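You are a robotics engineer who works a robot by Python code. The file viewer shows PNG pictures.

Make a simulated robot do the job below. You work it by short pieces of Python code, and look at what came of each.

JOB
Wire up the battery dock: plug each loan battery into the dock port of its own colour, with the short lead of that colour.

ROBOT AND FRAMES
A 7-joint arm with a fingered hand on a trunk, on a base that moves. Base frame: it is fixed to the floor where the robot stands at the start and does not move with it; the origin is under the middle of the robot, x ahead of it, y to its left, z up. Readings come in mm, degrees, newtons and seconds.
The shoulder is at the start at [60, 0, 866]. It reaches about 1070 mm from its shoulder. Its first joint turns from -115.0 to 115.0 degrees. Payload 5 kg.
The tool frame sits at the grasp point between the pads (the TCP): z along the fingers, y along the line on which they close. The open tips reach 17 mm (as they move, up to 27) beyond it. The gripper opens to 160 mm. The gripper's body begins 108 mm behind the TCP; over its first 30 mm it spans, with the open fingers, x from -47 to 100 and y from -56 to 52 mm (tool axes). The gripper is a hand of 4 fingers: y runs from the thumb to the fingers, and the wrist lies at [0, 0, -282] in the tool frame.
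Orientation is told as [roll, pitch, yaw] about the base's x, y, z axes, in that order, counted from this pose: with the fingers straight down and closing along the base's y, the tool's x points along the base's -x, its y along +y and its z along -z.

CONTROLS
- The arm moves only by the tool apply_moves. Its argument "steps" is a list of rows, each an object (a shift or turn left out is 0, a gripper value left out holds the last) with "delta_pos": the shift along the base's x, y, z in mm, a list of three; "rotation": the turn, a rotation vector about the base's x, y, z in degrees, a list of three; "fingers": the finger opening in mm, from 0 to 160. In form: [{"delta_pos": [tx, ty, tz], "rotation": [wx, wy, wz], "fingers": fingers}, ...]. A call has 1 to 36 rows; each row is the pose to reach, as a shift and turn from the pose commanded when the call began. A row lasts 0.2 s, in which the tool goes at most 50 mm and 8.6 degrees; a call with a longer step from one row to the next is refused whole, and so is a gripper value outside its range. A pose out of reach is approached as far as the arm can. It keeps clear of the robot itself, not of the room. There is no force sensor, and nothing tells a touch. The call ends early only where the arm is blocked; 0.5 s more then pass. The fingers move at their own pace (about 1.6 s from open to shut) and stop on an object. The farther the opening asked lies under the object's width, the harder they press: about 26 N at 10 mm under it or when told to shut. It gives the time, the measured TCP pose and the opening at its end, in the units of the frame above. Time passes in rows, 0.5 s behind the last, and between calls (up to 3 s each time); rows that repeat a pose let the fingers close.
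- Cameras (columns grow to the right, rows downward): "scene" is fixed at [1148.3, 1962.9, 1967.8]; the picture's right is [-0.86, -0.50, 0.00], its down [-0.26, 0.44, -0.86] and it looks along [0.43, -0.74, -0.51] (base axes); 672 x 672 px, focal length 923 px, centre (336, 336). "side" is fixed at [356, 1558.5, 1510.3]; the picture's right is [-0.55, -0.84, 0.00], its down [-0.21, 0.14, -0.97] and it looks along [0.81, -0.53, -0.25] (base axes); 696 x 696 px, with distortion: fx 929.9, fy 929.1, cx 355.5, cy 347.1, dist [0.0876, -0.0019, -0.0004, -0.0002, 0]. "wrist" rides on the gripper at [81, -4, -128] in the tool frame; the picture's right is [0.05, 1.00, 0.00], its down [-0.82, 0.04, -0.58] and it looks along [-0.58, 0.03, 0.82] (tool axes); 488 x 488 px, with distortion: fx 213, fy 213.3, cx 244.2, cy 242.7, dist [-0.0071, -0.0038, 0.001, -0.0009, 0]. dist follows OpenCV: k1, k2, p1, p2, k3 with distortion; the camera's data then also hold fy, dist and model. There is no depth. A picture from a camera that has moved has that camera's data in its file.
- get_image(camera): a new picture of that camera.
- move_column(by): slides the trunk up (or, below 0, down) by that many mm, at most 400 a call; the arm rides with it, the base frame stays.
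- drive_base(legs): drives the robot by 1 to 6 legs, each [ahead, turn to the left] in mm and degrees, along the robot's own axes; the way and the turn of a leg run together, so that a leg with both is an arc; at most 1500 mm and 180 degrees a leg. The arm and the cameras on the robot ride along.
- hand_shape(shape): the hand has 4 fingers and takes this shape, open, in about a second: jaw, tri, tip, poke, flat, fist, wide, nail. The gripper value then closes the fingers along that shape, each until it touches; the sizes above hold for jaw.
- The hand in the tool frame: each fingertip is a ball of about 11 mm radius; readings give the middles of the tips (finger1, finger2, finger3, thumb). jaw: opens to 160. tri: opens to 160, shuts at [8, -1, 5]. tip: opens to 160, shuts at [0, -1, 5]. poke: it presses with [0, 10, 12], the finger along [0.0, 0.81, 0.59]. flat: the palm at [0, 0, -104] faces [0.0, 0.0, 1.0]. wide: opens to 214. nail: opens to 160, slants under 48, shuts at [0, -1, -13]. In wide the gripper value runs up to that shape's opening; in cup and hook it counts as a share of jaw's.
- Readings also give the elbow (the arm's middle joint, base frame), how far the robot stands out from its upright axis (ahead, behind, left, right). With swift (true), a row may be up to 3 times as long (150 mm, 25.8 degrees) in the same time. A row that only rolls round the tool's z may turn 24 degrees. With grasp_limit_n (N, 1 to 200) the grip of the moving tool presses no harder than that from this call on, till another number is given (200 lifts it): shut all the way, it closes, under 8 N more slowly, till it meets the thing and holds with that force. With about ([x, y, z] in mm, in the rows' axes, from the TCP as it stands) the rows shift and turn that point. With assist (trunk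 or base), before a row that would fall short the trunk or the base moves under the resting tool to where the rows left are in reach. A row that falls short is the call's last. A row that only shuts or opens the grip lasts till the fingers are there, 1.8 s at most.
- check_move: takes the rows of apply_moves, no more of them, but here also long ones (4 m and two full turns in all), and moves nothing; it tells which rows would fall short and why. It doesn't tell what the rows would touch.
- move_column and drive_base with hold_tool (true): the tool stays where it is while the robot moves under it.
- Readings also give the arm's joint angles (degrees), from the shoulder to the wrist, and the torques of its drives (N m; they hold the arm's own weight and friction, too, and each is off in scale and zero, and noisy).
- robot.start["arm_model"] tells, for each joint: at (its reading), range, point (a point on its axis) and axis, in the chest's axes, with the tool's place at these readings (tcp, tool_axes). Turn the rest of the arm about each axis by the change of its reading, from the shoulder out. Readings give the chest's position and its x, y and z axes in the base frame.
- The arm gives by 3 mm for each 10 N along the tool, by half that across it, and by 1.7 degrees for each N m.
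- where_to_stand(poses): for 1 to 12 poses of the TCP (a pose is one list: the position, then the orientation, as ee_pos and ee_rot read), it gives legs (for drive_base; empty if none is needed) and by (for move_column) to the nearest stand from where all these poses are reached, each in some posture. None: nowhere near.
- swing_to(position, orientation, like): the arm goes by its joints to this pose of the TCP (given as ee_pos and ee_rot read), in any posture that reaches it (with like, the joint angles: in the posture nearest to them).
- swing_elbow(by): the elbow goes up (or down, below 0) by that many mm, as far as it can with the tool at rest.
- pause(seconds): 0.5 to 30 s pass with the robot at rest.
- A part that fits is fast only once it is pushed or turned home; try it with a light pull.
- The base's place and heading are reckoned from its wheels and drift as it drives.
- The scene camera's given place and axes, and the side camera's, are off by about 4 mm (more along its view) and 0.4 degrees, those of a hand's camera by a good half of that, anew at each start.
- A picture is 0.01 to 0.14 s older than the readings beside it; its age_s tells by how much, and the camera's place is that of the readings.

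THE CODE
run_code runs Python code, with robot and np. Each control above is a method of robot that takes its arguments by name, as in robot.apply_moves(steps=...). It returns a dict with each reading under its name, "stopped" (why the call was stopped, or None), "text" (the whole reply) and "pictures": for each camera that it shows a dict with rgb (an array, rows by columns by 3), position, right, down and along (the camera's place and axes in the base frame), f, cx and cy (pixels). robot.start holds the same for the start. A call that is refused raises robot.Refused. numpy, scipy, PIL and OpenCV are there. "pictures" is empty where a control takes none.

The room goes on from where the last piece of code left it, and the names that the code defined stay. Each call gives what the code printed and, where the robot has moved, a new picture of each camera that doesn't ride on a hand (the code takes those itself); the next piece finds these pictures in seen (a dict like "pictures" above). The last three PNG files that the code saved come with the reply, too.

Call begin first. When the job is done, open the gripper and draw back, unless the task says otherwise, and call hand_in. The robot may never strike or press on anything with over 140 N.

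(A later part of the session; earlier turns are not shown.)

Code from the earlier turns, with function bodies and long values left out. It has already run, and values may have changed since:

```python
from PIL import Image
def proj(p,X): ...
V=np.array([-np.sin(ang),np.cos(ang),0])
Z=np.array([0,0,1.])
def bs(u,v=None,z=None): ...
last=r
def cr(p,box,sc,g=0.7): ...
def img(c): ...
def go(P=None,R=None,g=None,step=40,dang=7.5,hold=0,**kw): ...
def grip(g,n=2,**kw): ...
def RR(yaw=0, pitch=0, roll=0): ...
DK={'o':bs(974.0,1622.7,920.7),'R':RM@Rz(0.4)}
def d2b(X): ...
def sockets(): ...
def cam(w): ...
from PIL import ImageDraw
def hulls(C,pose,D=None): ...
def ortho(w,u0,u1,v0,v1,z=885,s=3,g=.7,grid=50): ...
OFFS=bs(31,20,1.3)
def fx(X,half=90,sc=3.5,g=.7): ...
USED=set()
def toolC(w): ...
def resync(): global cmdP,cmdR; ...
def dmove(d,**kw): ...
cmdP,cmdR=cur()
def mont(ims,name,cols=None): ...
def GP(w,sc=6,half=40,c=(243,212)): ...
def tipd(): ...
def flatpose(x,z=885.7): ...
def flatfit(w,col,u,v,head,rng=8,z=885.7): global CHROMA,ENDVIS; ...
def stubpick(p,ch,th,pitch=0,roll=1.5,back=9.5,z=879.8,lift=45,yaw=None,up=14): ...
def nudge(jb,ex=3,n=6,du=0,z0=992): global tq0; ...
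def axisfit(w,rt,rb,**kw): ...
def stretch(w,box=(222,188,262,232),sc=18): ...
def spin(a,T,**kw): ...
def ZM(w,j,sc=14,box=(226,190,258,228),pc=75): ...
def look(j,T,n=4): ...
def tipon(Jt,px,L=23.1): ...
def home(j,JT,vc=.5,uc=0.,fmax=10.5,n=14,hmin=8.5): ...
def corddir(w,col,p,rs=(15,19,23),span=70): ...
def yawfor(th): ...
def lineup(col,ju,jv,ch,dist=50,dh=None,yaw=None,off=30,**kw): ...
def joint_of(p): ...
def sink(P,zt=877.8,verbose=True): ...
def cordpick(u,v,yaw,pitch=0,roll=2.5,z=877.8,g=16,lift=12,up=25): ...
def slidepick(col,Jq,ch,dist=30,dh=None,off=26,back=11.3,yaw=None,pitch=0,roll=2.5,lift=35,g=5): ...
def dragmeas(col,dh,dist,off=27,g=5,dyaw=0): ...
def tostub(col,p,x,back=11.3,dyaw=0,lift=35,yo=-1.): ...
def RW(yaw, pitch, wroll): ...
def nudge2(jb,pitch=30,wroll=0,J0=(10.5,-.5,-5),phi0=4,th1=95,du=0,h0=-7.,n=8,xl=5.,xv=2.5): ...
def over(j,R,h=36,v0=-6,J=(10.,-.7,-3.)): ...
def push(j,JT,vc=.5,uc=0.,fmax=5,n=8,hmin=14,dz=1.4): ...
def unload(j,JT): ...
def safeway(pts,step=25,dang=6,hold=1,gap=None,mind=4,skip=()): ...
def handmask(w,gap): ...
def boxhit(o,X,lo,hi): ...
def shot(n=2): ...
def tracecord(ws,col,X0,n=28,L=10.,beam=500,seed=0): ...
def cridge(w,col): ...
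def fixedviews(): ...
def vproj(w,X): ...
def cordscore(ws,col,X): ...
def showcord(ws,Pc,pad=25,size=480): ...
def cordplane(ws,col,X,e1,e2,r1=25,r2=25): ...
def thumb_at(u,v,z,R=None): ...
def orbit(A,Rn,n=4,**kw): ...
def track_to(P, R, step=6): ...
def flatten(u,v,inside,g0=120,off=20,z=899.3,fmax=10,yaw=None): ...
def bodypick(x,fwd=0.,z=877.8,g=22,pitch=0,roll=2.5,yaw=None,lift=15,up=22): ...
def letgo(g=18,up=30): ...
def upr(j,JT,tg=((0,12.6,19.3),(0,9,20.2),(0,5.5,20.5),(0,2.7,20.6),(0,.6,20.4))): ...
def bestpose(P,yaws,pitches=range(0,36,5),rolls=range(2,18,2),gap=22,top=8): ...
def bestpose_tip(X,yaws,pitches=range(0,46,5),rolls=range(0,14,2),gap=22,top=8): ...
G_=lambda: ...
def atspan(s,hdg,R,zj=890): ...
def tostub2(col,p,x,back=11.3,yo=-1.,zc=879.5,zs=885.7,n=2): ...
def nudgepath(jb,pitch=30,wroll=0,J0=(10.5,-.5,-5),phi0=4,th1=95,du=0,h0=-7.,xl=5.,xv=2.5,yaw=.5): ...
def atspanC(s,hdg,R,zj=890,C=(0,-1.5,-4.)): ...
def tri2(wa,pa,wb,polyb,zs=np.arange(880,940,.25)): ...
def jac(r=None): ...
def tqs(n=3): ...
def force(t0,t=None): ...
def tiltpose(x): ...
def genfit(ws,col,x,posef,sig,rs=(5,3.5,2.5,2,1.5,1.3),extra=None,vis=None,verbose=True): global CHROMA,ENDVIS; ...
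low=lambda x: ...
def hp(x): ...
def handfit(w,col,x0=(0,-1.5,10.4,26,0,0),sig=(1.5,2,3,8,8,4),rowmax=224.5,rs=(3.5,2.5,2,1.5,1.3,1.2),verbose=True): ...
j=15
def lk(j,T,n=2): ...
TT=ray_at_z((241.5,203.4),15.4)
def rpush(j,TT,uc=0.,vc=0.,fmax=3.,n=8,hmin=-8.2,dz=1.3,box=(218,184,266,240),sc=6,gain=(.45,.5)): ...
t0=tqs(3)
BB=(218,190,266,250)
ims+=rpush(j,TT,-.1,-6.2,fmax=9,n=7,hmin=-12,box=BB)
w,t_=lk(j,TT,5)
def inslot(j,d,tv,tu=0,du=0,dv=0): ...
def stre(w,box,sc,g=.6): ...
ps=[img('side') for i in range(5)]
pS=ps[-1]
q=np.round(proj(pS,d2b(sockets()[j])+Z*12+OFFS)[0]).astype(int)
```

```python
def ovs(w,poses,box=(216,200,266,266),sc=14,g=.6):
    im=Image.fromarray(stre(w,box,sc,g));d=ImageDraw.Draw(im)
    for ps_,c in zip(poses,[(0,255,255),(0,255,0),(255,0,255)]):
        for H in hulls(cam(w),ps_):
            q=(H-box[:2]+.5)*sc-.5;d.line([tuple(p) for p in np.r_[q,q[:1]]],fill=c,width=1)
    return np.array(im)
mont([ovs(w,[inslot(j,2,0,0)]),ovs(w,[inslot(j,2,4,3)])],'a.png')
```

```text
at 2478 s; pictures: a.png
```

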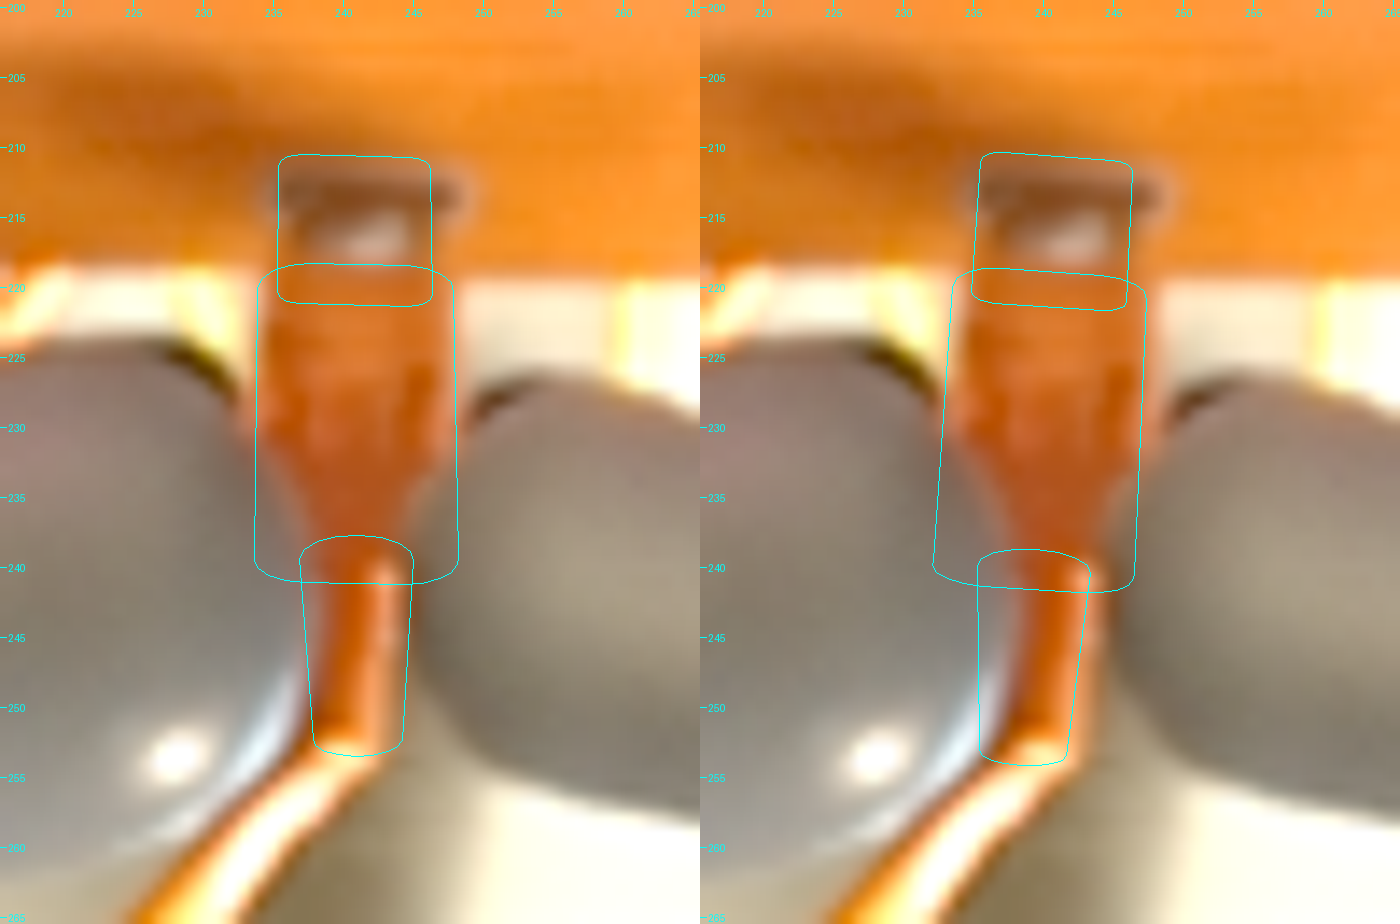

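```python
orbit(d2b(sockets()[j])-Z*1,RR(.5,31,0.),n=2);dmove([0,-1.2,0]);w,t_=lk(j,TT,3);print(t_,force(t0));ims=[ovs(w,[inslot(j,2,0,0,du=-.65)],sc=7)]
for k in range(5):
    e=np.array([-.6,-7.1,0])-t_;dmove([e[0]*.45,e[1]*.5,-1.3]);w,t_=lk(j,TT,3);F=force(t0);print(t_,F,tipd());ims.append(ovs(w,[inslot(j,2,0,0,du=-.65)],sc=7))
    if -F[2]>9:break
mont(ims,'a.png',6)
```

```text
[-0.5  -6.59 -5.4 ] [-0.3  -1.7  -3.32]
[-0.38 -6.51 -5.59] [ 0.21 -1.97 -6.96] 26.8
[-0.43 -7.67 -6.09] [ 0.49 -1.04 -7.63] 26.8
[-0.02 -7.23 -7.6 ] [ 1.02 -0.03 -7.7 ] 25.8
[ -0.15  -7.48 -10.65] [ 1.4   1.02 -5.92] 25.8
[ -0.46  -7.54 -10.85] [-0.54 -0.87 -5.34] 25.8
at 2482 s; pictures: scene, side, a.png
```

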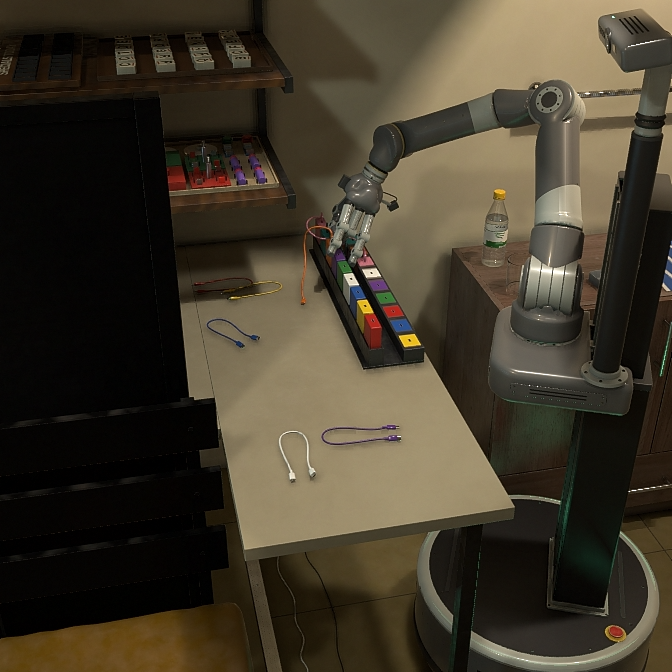

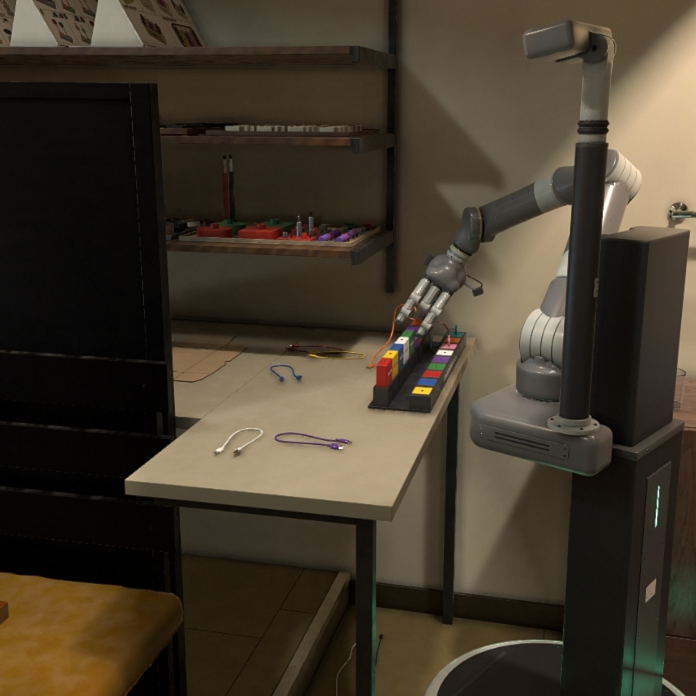

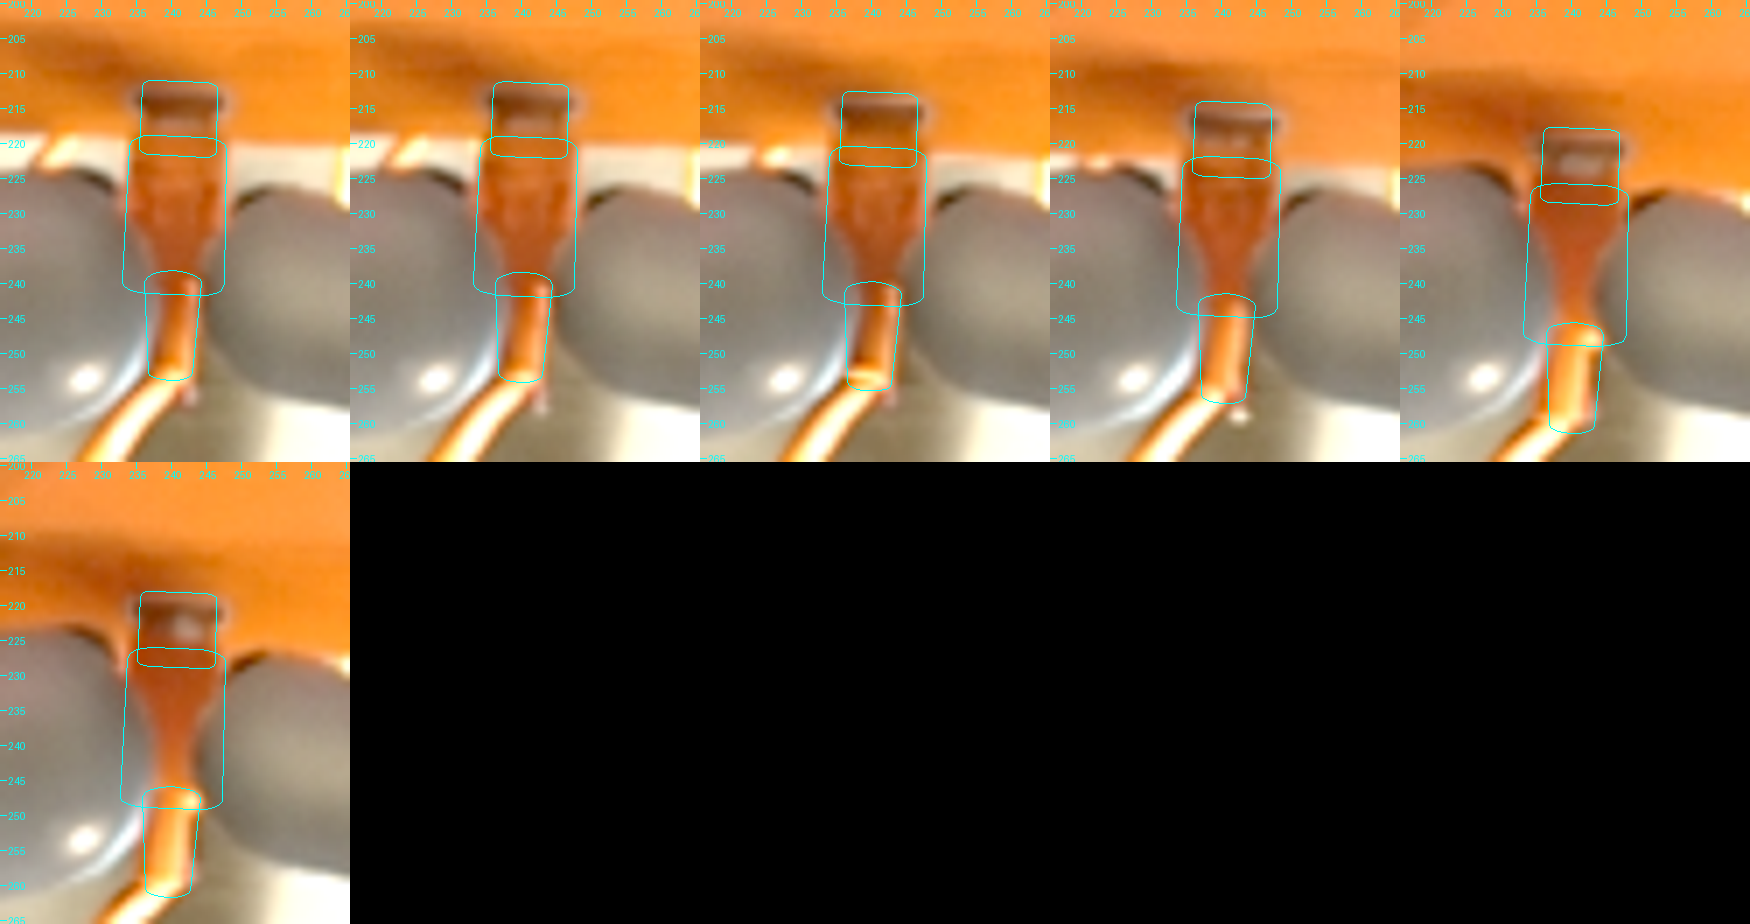

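```python
grip(0,3,grasp_limit_n=25);w,t_=lk(j,TT,3);print(t_,force(t0),tipd());ims=[ovs(w,[inslot(j,2,0,0,du=-.65)],sc=7)]
for k in range(5):
    e=np.array([-.5,-7.7,0])-t_;dmove([e[0]*.45,e[1]*.5,-1.3]);w,t_=lk(j,TT,3);F=force(t0);print(t_,F,tipd());ims.append(ovs(w,[inslot(j,2,0,0,du=-.65)],sc=7))
    if -F[2]>12 or t_[2]<-17:break
mont(ims,'a.png',5)
```

```text
[ -0.36  -7.61 -10.8 ] [-0.99 -0.78 -5.25] 25.8
[ -0.39  -7.67 -10.79] [-1.16 -1.41 -9.1 ] 25.8
[ -0.47  -8.02 -11.36] [-1.13 -1.62 -9.43] 25.8
[ -0.46  -7.77 -11.5 ] [ -0.62  -0.69 -10.64] 25.8
[ -0.34  -7.76 -14.46] [ -0.31   1.14 -10.05] 25.8
[ -0.35  -7.86 -14.74] [ -0.29   0.58 -10.57] 25.8
at 2486 s; pictures: scene, side, a.png
```

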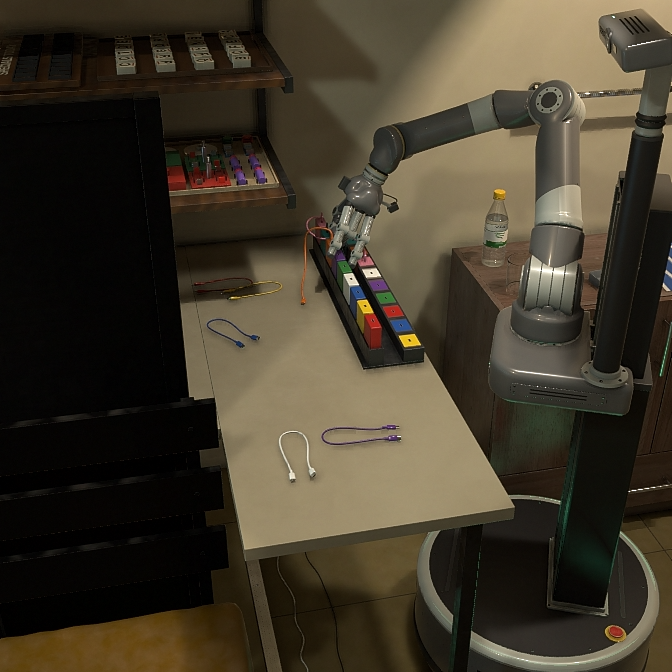

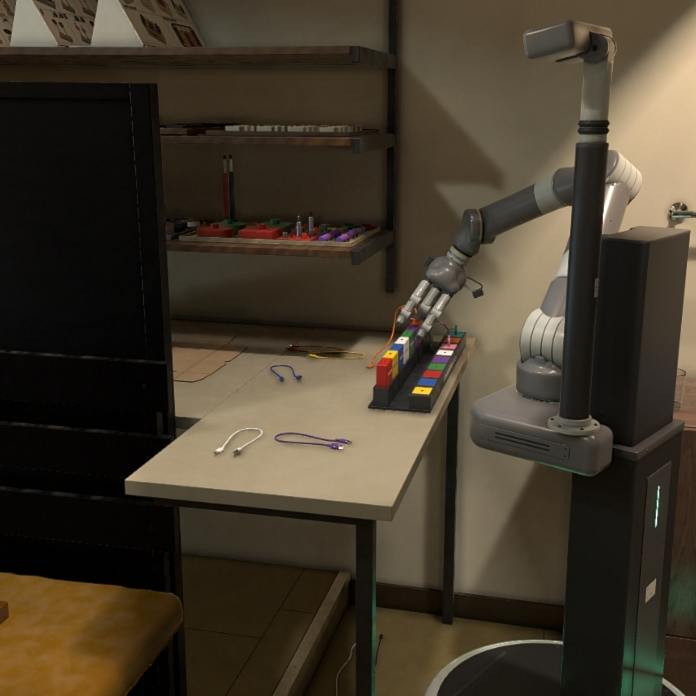

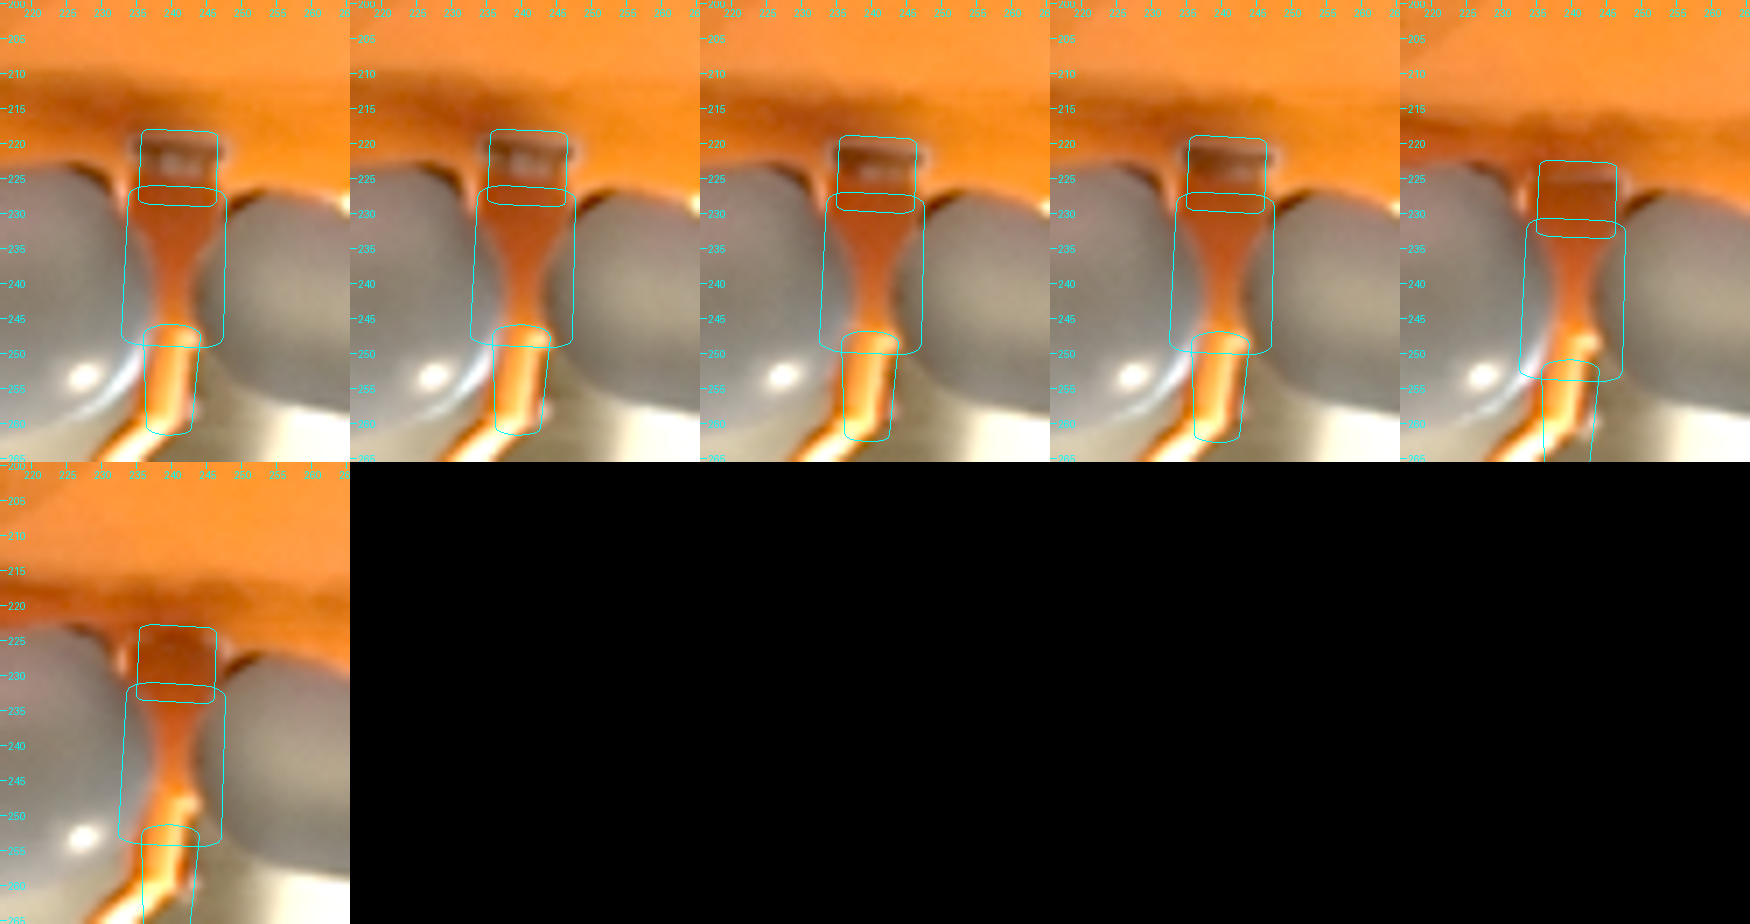

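```python
ims=[]
for k in range(4):
    e=np.array([-.5,-7.8,0])-t_;dmove([e[0]*.45,e[1]*.5,-1.2]);w,t_=lk(j,TT,3);F=force(t0);print(t_,F,tipd(),last['fingertips'][0],last['fingertips'][2]);ims.append(ovs(w,[inslot(j,7.7,0,0,du=-.65)],sc=7))
    if -F[2]>13.5 or t_[2]<-17.5:break
mont(ims,'a.png',5)
```

```text
[ -0.31  -7.85 -14.97] [ -0.04   0.51 -12.77] 25.8 [30.1, 93.8, 4.5] [-29.9, 94.0, 4.0]
[ -0.3   -7.92 -15.17] [  0.56   0.74 -14.6 ] 25.8 [30.1, 93.8, 4.5] [-29.9, 94.0, 4.0]
at 2487 s; pictures: scene, side, a.png
```

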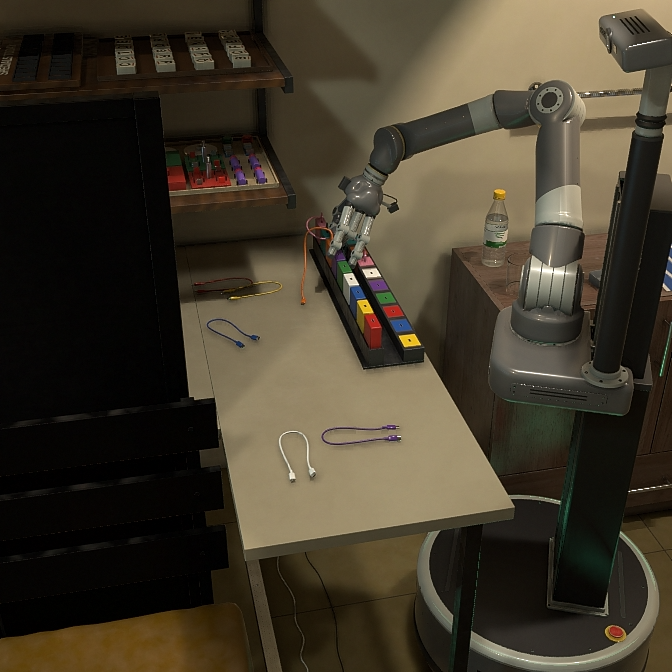

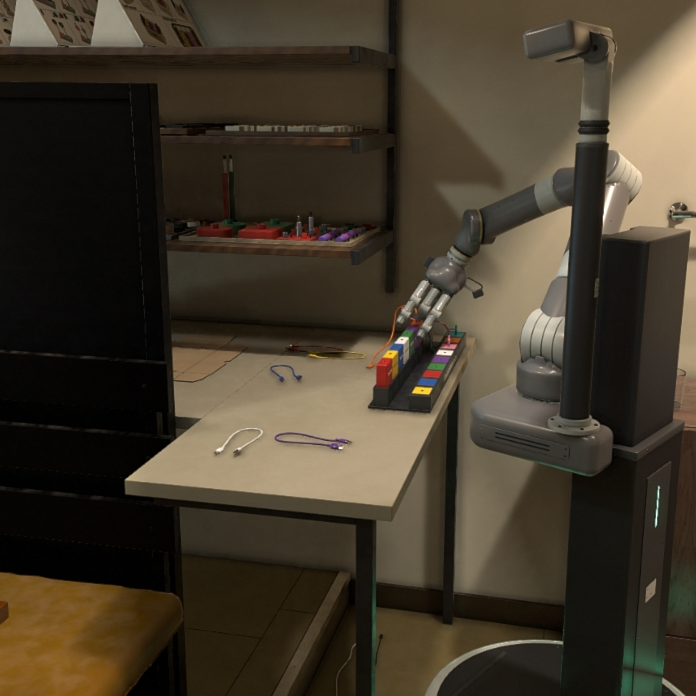

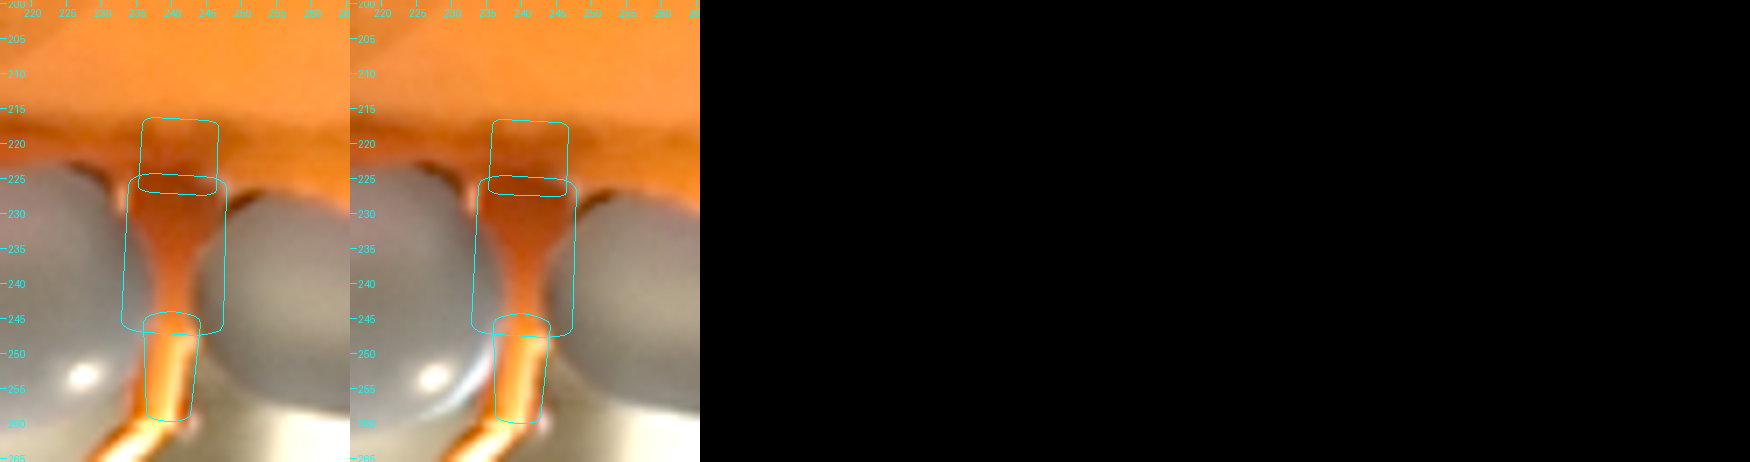

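```python
for k in range(7):
    dmove([0,0,1.8]);F=force(t0)
    if F[2]>-2.5:break
print(F)
grip(16,4,grasp_limit_n=200);USED.add(15);resync()
go(cmdP-cmdR[:,2]*10-V*6,step=4,hold=1);go(cmdP-V*14+Z*14,step=6,hold=1);w=shot(4)
mont([ovs(w,[inslot(j,7.7,0,0,du=-.65)],box=(206,180,276,266),sc=11,g=.8)]+fx(bs(1290,1770,950),half=70,sc=5),'a.png',5)
```

```text
[-1.04  0.5  -1.97]
at 2493 s; pictures: scene, side, a.png
```

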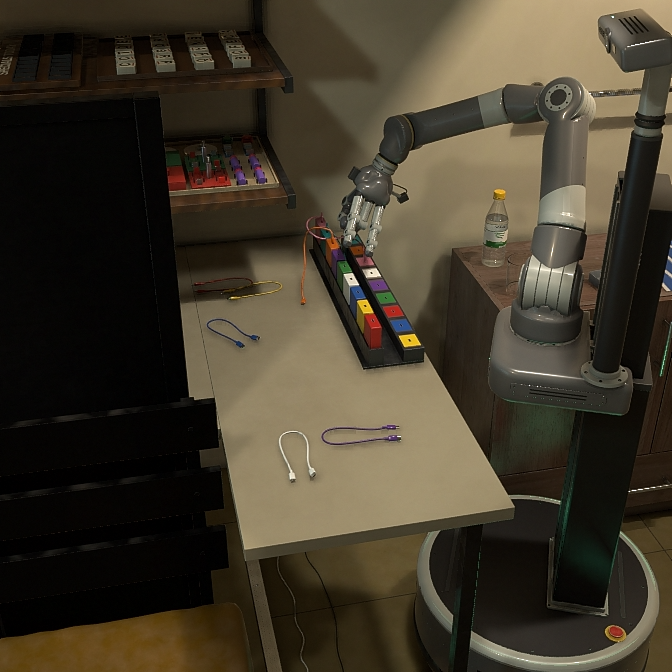

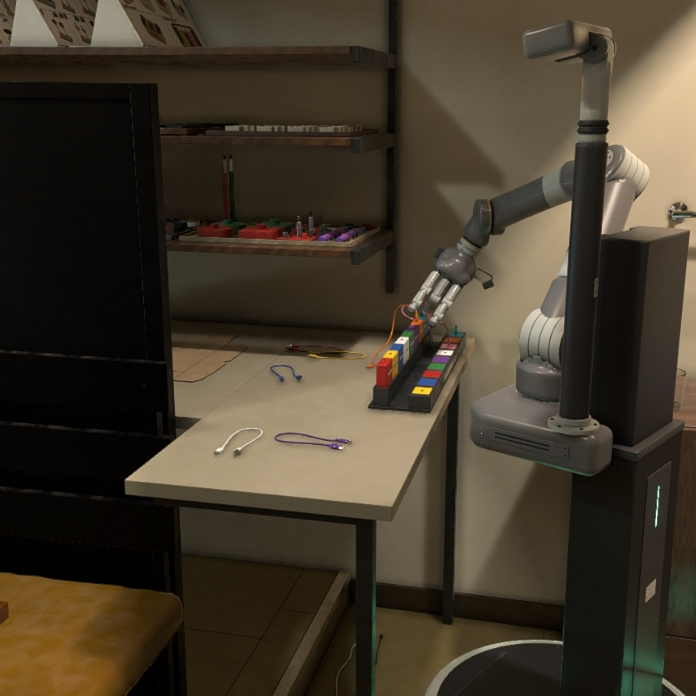

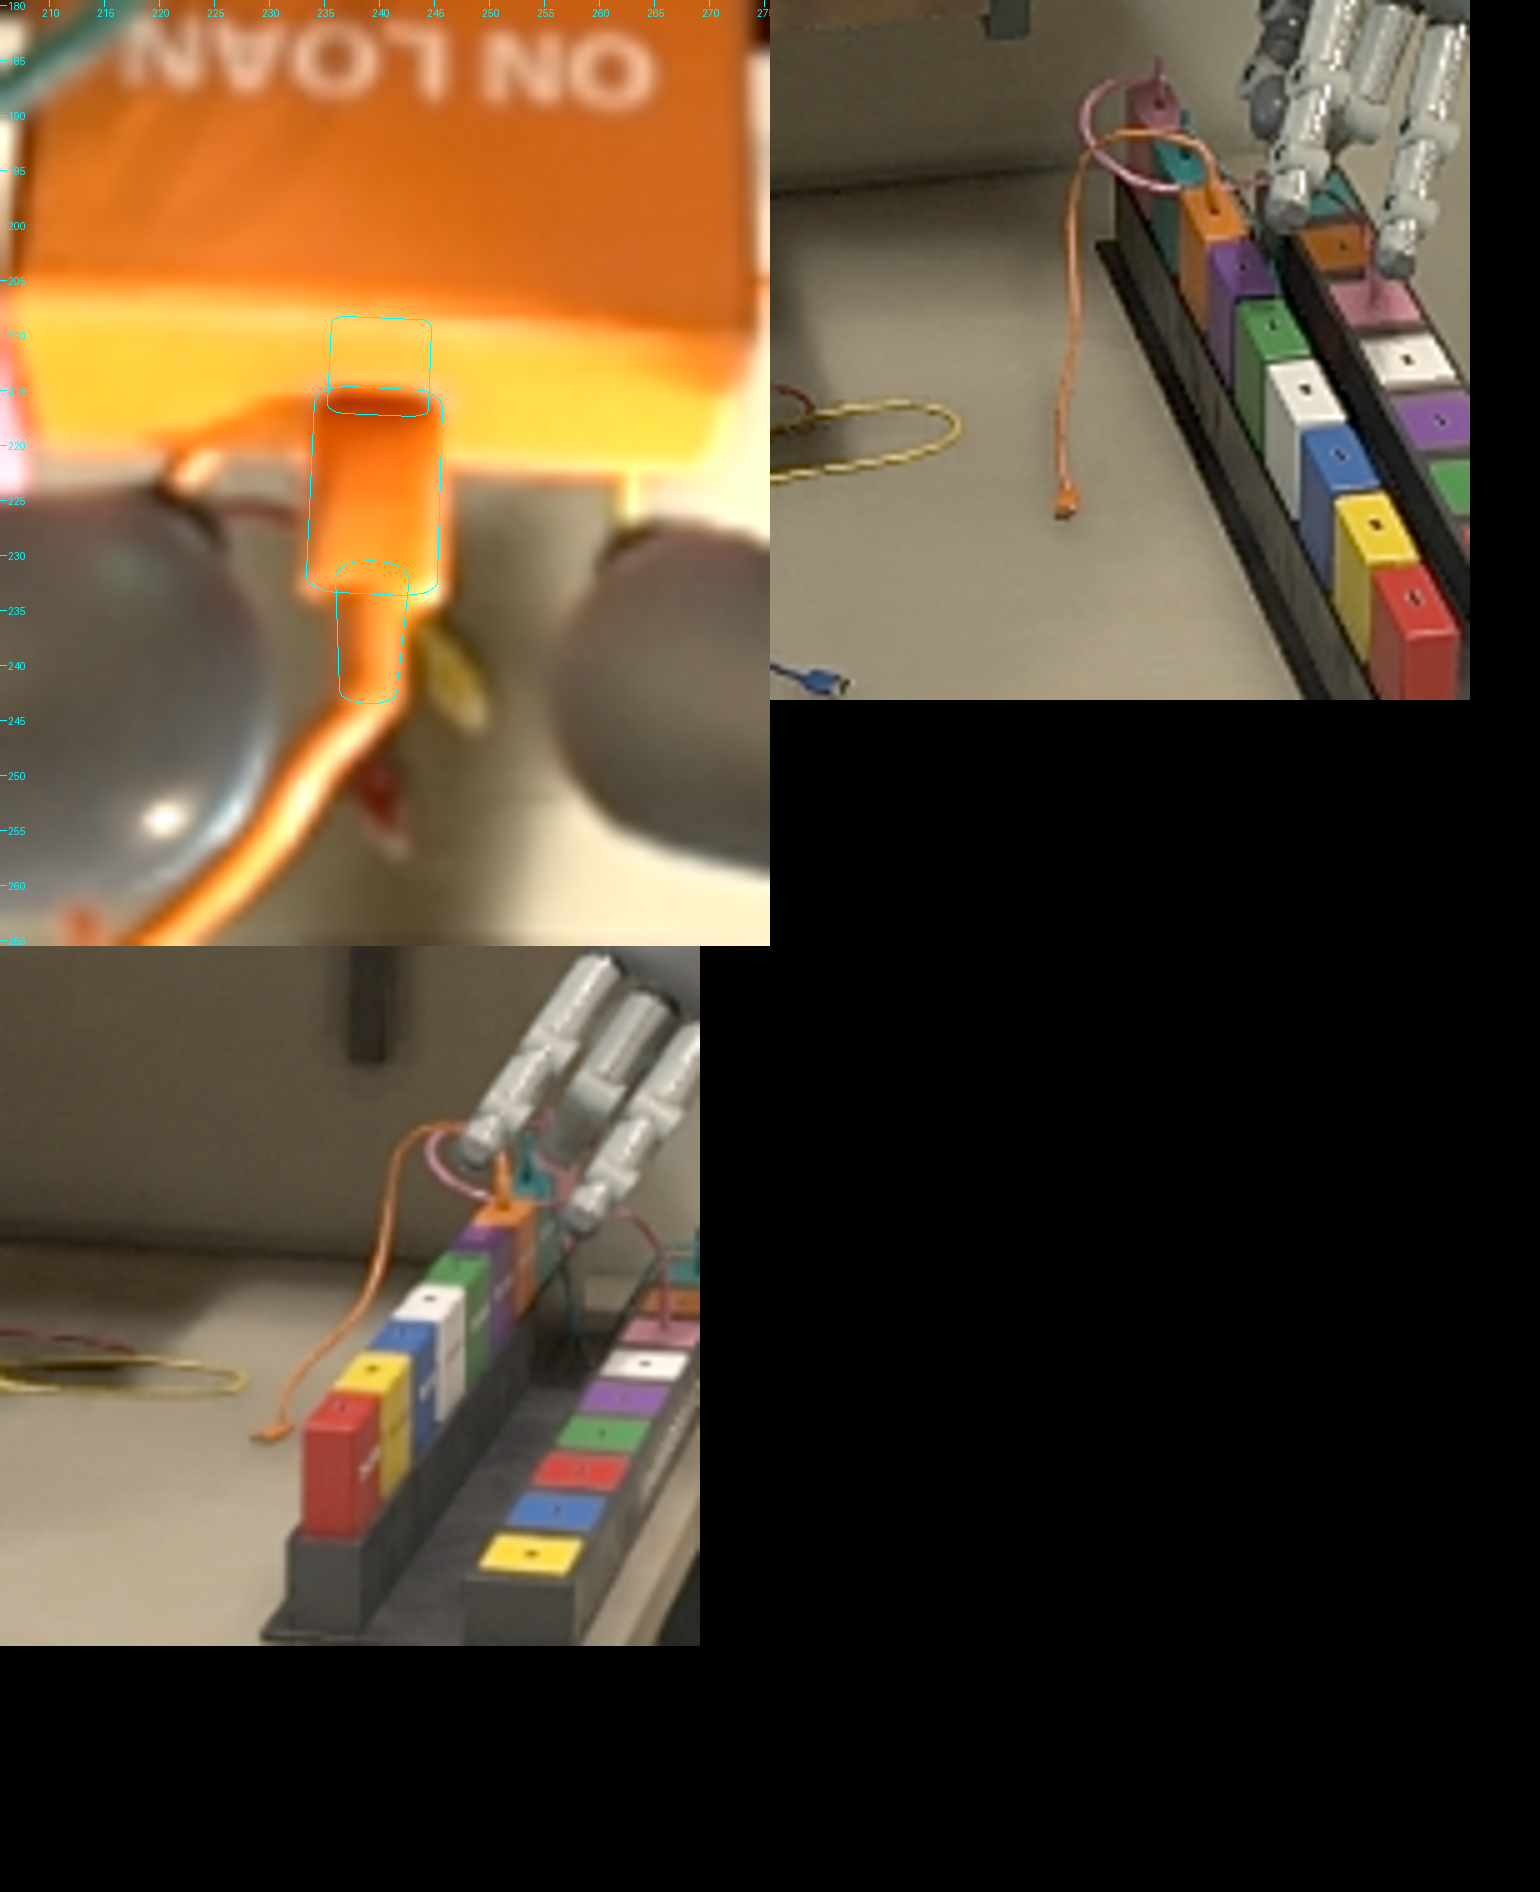

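```python
go(cmdP-V*10+Z*50,step=12,hold=1)
for g_ in (3,2,1,.5,.1,0):
    grip(14,3,grasp_limit_n=200);grip(g_,5);print(g_,last['finger_gap'],round(tipd(),1),last['fingertips'])
grip(18,3)
```

```text
3 0.3 17.0 [[30.1, 106.0, -0.5], [-0.3, 6.0, -12.5], [-30.5, 108.0, -0.8], [0.1, -11.0, -14.8]]
2 0.4 15.9 [[30.5, 101.8, 2.7], [-0.4, 6.1, -11.7], [-29.9, 101.2, 1.5], [-0.2, -9.8, -15.0]]
1 0.1 16.8 [[30.4, 101.1, 2.1], [-0.3, 7.4, -13.2], [-30.2, 101.8, 2.2], [-0.1, -9.4, -15.4]]
0.5 0.0 16.2 [[30.0, 103.3, 1.1], [-0.1, 6.2, -13.5], [-30.2, 106.2, 0.5], [-0.7, -10.0, -15.2]]
0.1 0.2 15.3 [[30.5, 101.0, 2.1], [0.2, 5.5, -12.7], [-29.1, 98.4, 3.1], [-0.1, -9.8, -15.4]]
0 0.2 16.9 [[30.2, 104.9, 1.7], [0.1, 6.2, -13.1], [-30.7, 103.3, 1.4], [0.2, -10.7, -15.3]]
at 2517 s; pictures: scene, side
```

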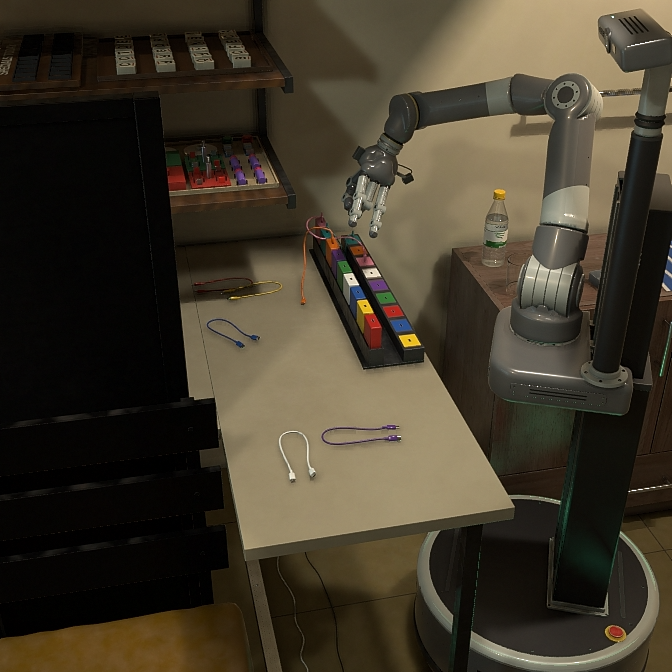

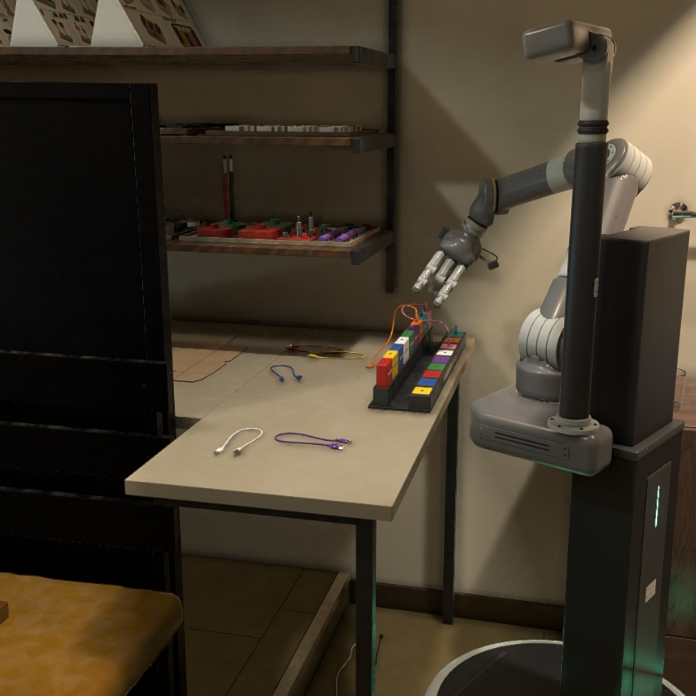

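```python
R=RR(-130,0,4)
safeway([(bs(1250,1690,1090),RR(0,10,3)),(bs(1130,1740,1090),RR(-60,0,3)),(bs(1130,1790,1060),R),(bs(1170,1812,975),R)],hold=2);w=shot(3)
mont([cr(w,(94,60,394,360),3.2,.7),ortho(w,1150,1330,1710,1860,z=886,s=5.4,grid=20)],'a.png')
```

```text
min dock ('bats', 39.6, [0, -51, -30]) [1170. 1812.  975.] furn ('shelf1', 6.4, [-20, 26, -145]) [1170. 1812.  975.]
Traceback (most recent call last):
  File "code376", line 2, in <module>
    safeway([(bs(1250,1690,1090),RR(0,10,3)),(bs(1130,1740,1090),RR(-60,0,3)),(bs(1130,1790,1060),R),(bs(1170,1812,975),R)],hold=2);w=shot(3)
    ~~~~~~~^^^^^^^^^^^^^^^^^^^^^^^^^^^^^^^^^^^^^^^^^^^^^^^^^^^^^^^^^^^^^^^^^^^^^^^^^^^^^^^^^^^^^^^^^^^^^^^^^^^^^^^^^^^^^^^^^^^^^^^^
  File "code237", line 8, in safeway
    if ds[i][1]<mind or df[k][1]<8: raise RuntimeError('not clear')
                                    ^^^^^^^^^^^^^^^^^^^^^^^^^^^^^^^
RuntimeError: not clear
at 2517 s; pictures: none, as the robot has not moved
```

```python
R=RR(-125,5,4)
safeway([(bs(1250,1690,1090),RR(0,10,3)),(bs(1130,1740,1090),RR(-60,0,3)),(bs(1130,1790,1060),R),(bs(1165,1805,970),R)],hold=2);w=shot(3)
mont([cr(w,(94,60,394,360),3.2,.7),ortho(w,1150,1330,1710,1860,z=886,s=5.4,grid=20)],'a.png')
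```

```text
min dock ('bats', 29.8, [0, -51, -30]) [1165. 1805.  970.] furn ('shelf1', 21.4, [-20, 26, -145]) [1165. 1805.  970.]
at 2524 s; pictures: scene, side, a.png
```

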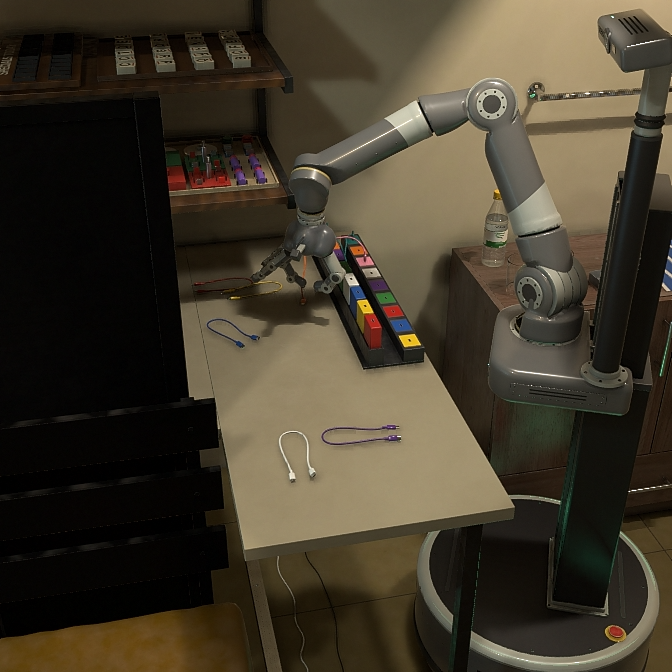

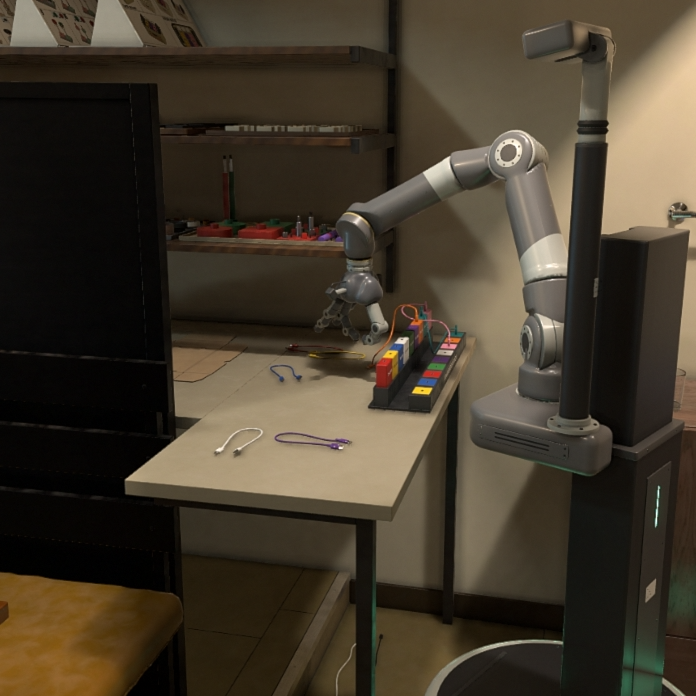

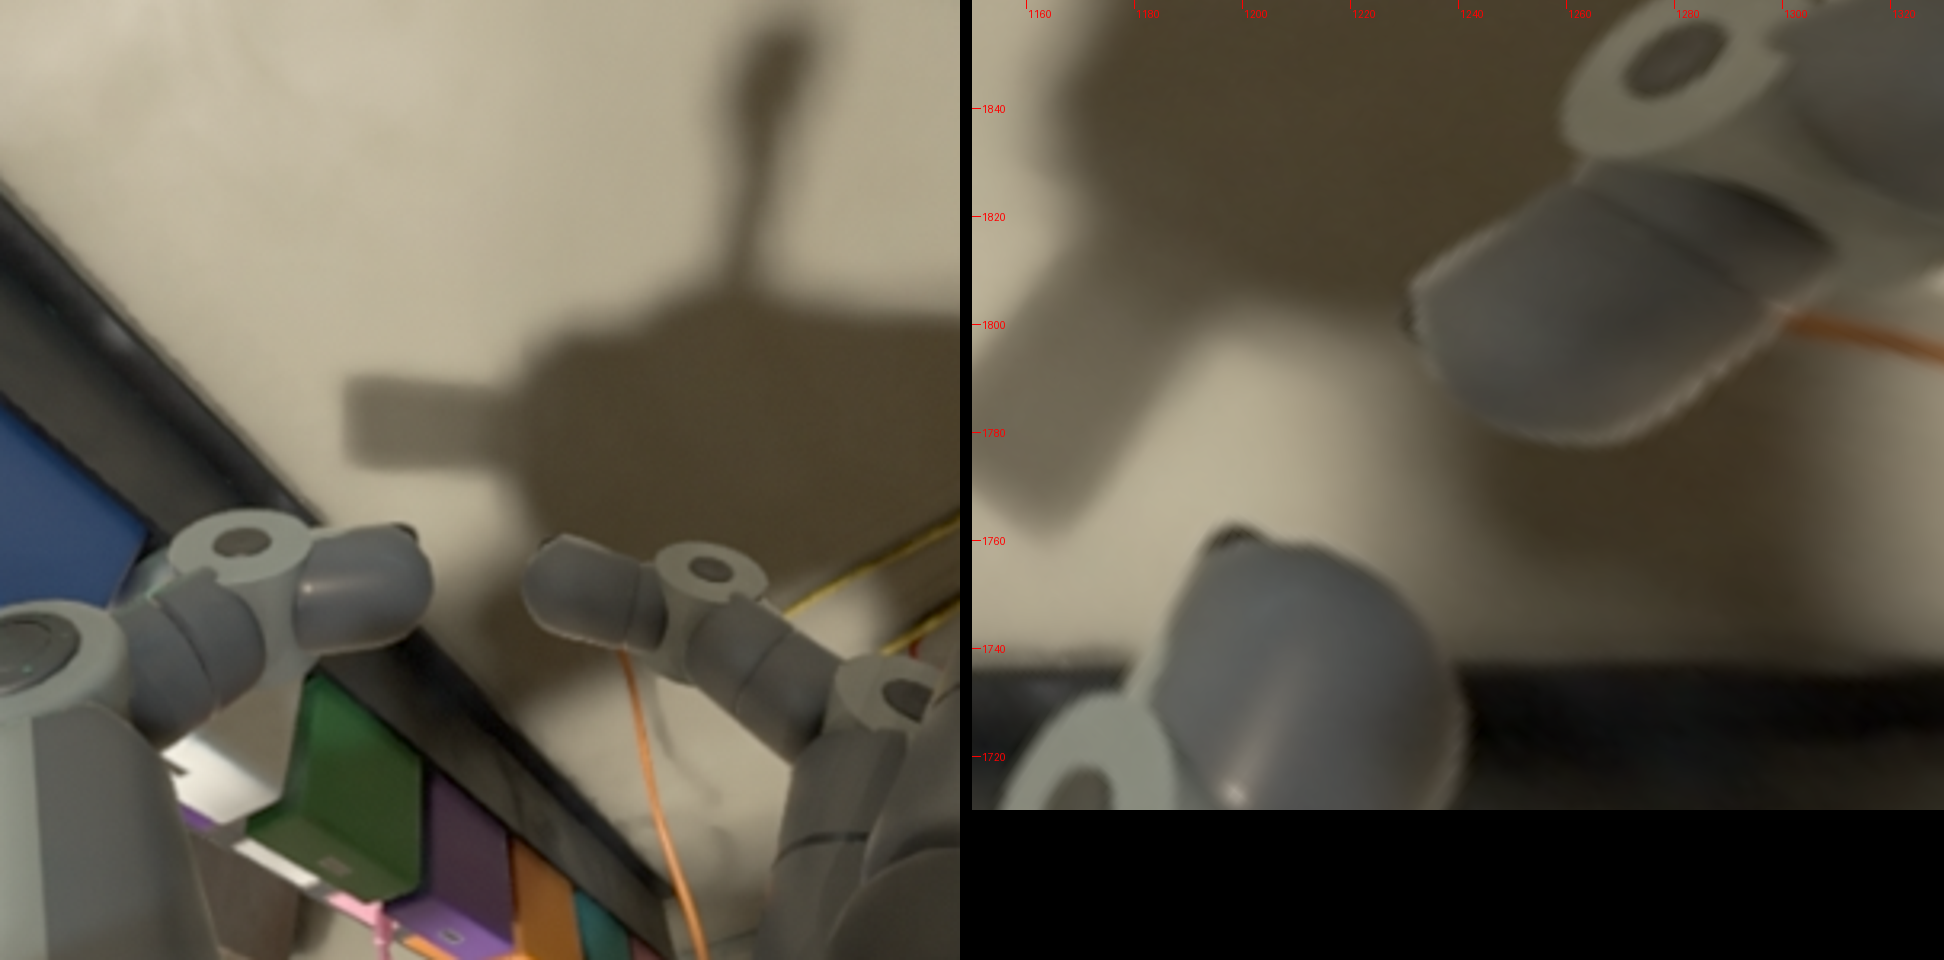

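```python
R=RR(-120,20,5)
safeway([(bs(1200,1822,960),R),(bs(1228,1812,925),R)],hold=2);w=shot(3)
mont([cr(w,(94,60,394,360),3.2,.7),GP(w,10,45,(243,215))],'a.png')
```

```text
min dock ('bats', 25.0, [0, -62, -47]) [1228. 1812.  925.] furn ('shelf1', 21.6, [0, 0, -235]) [1228. 1812.  925.]
at 2525 s; pictures: scene, side, a.png
```

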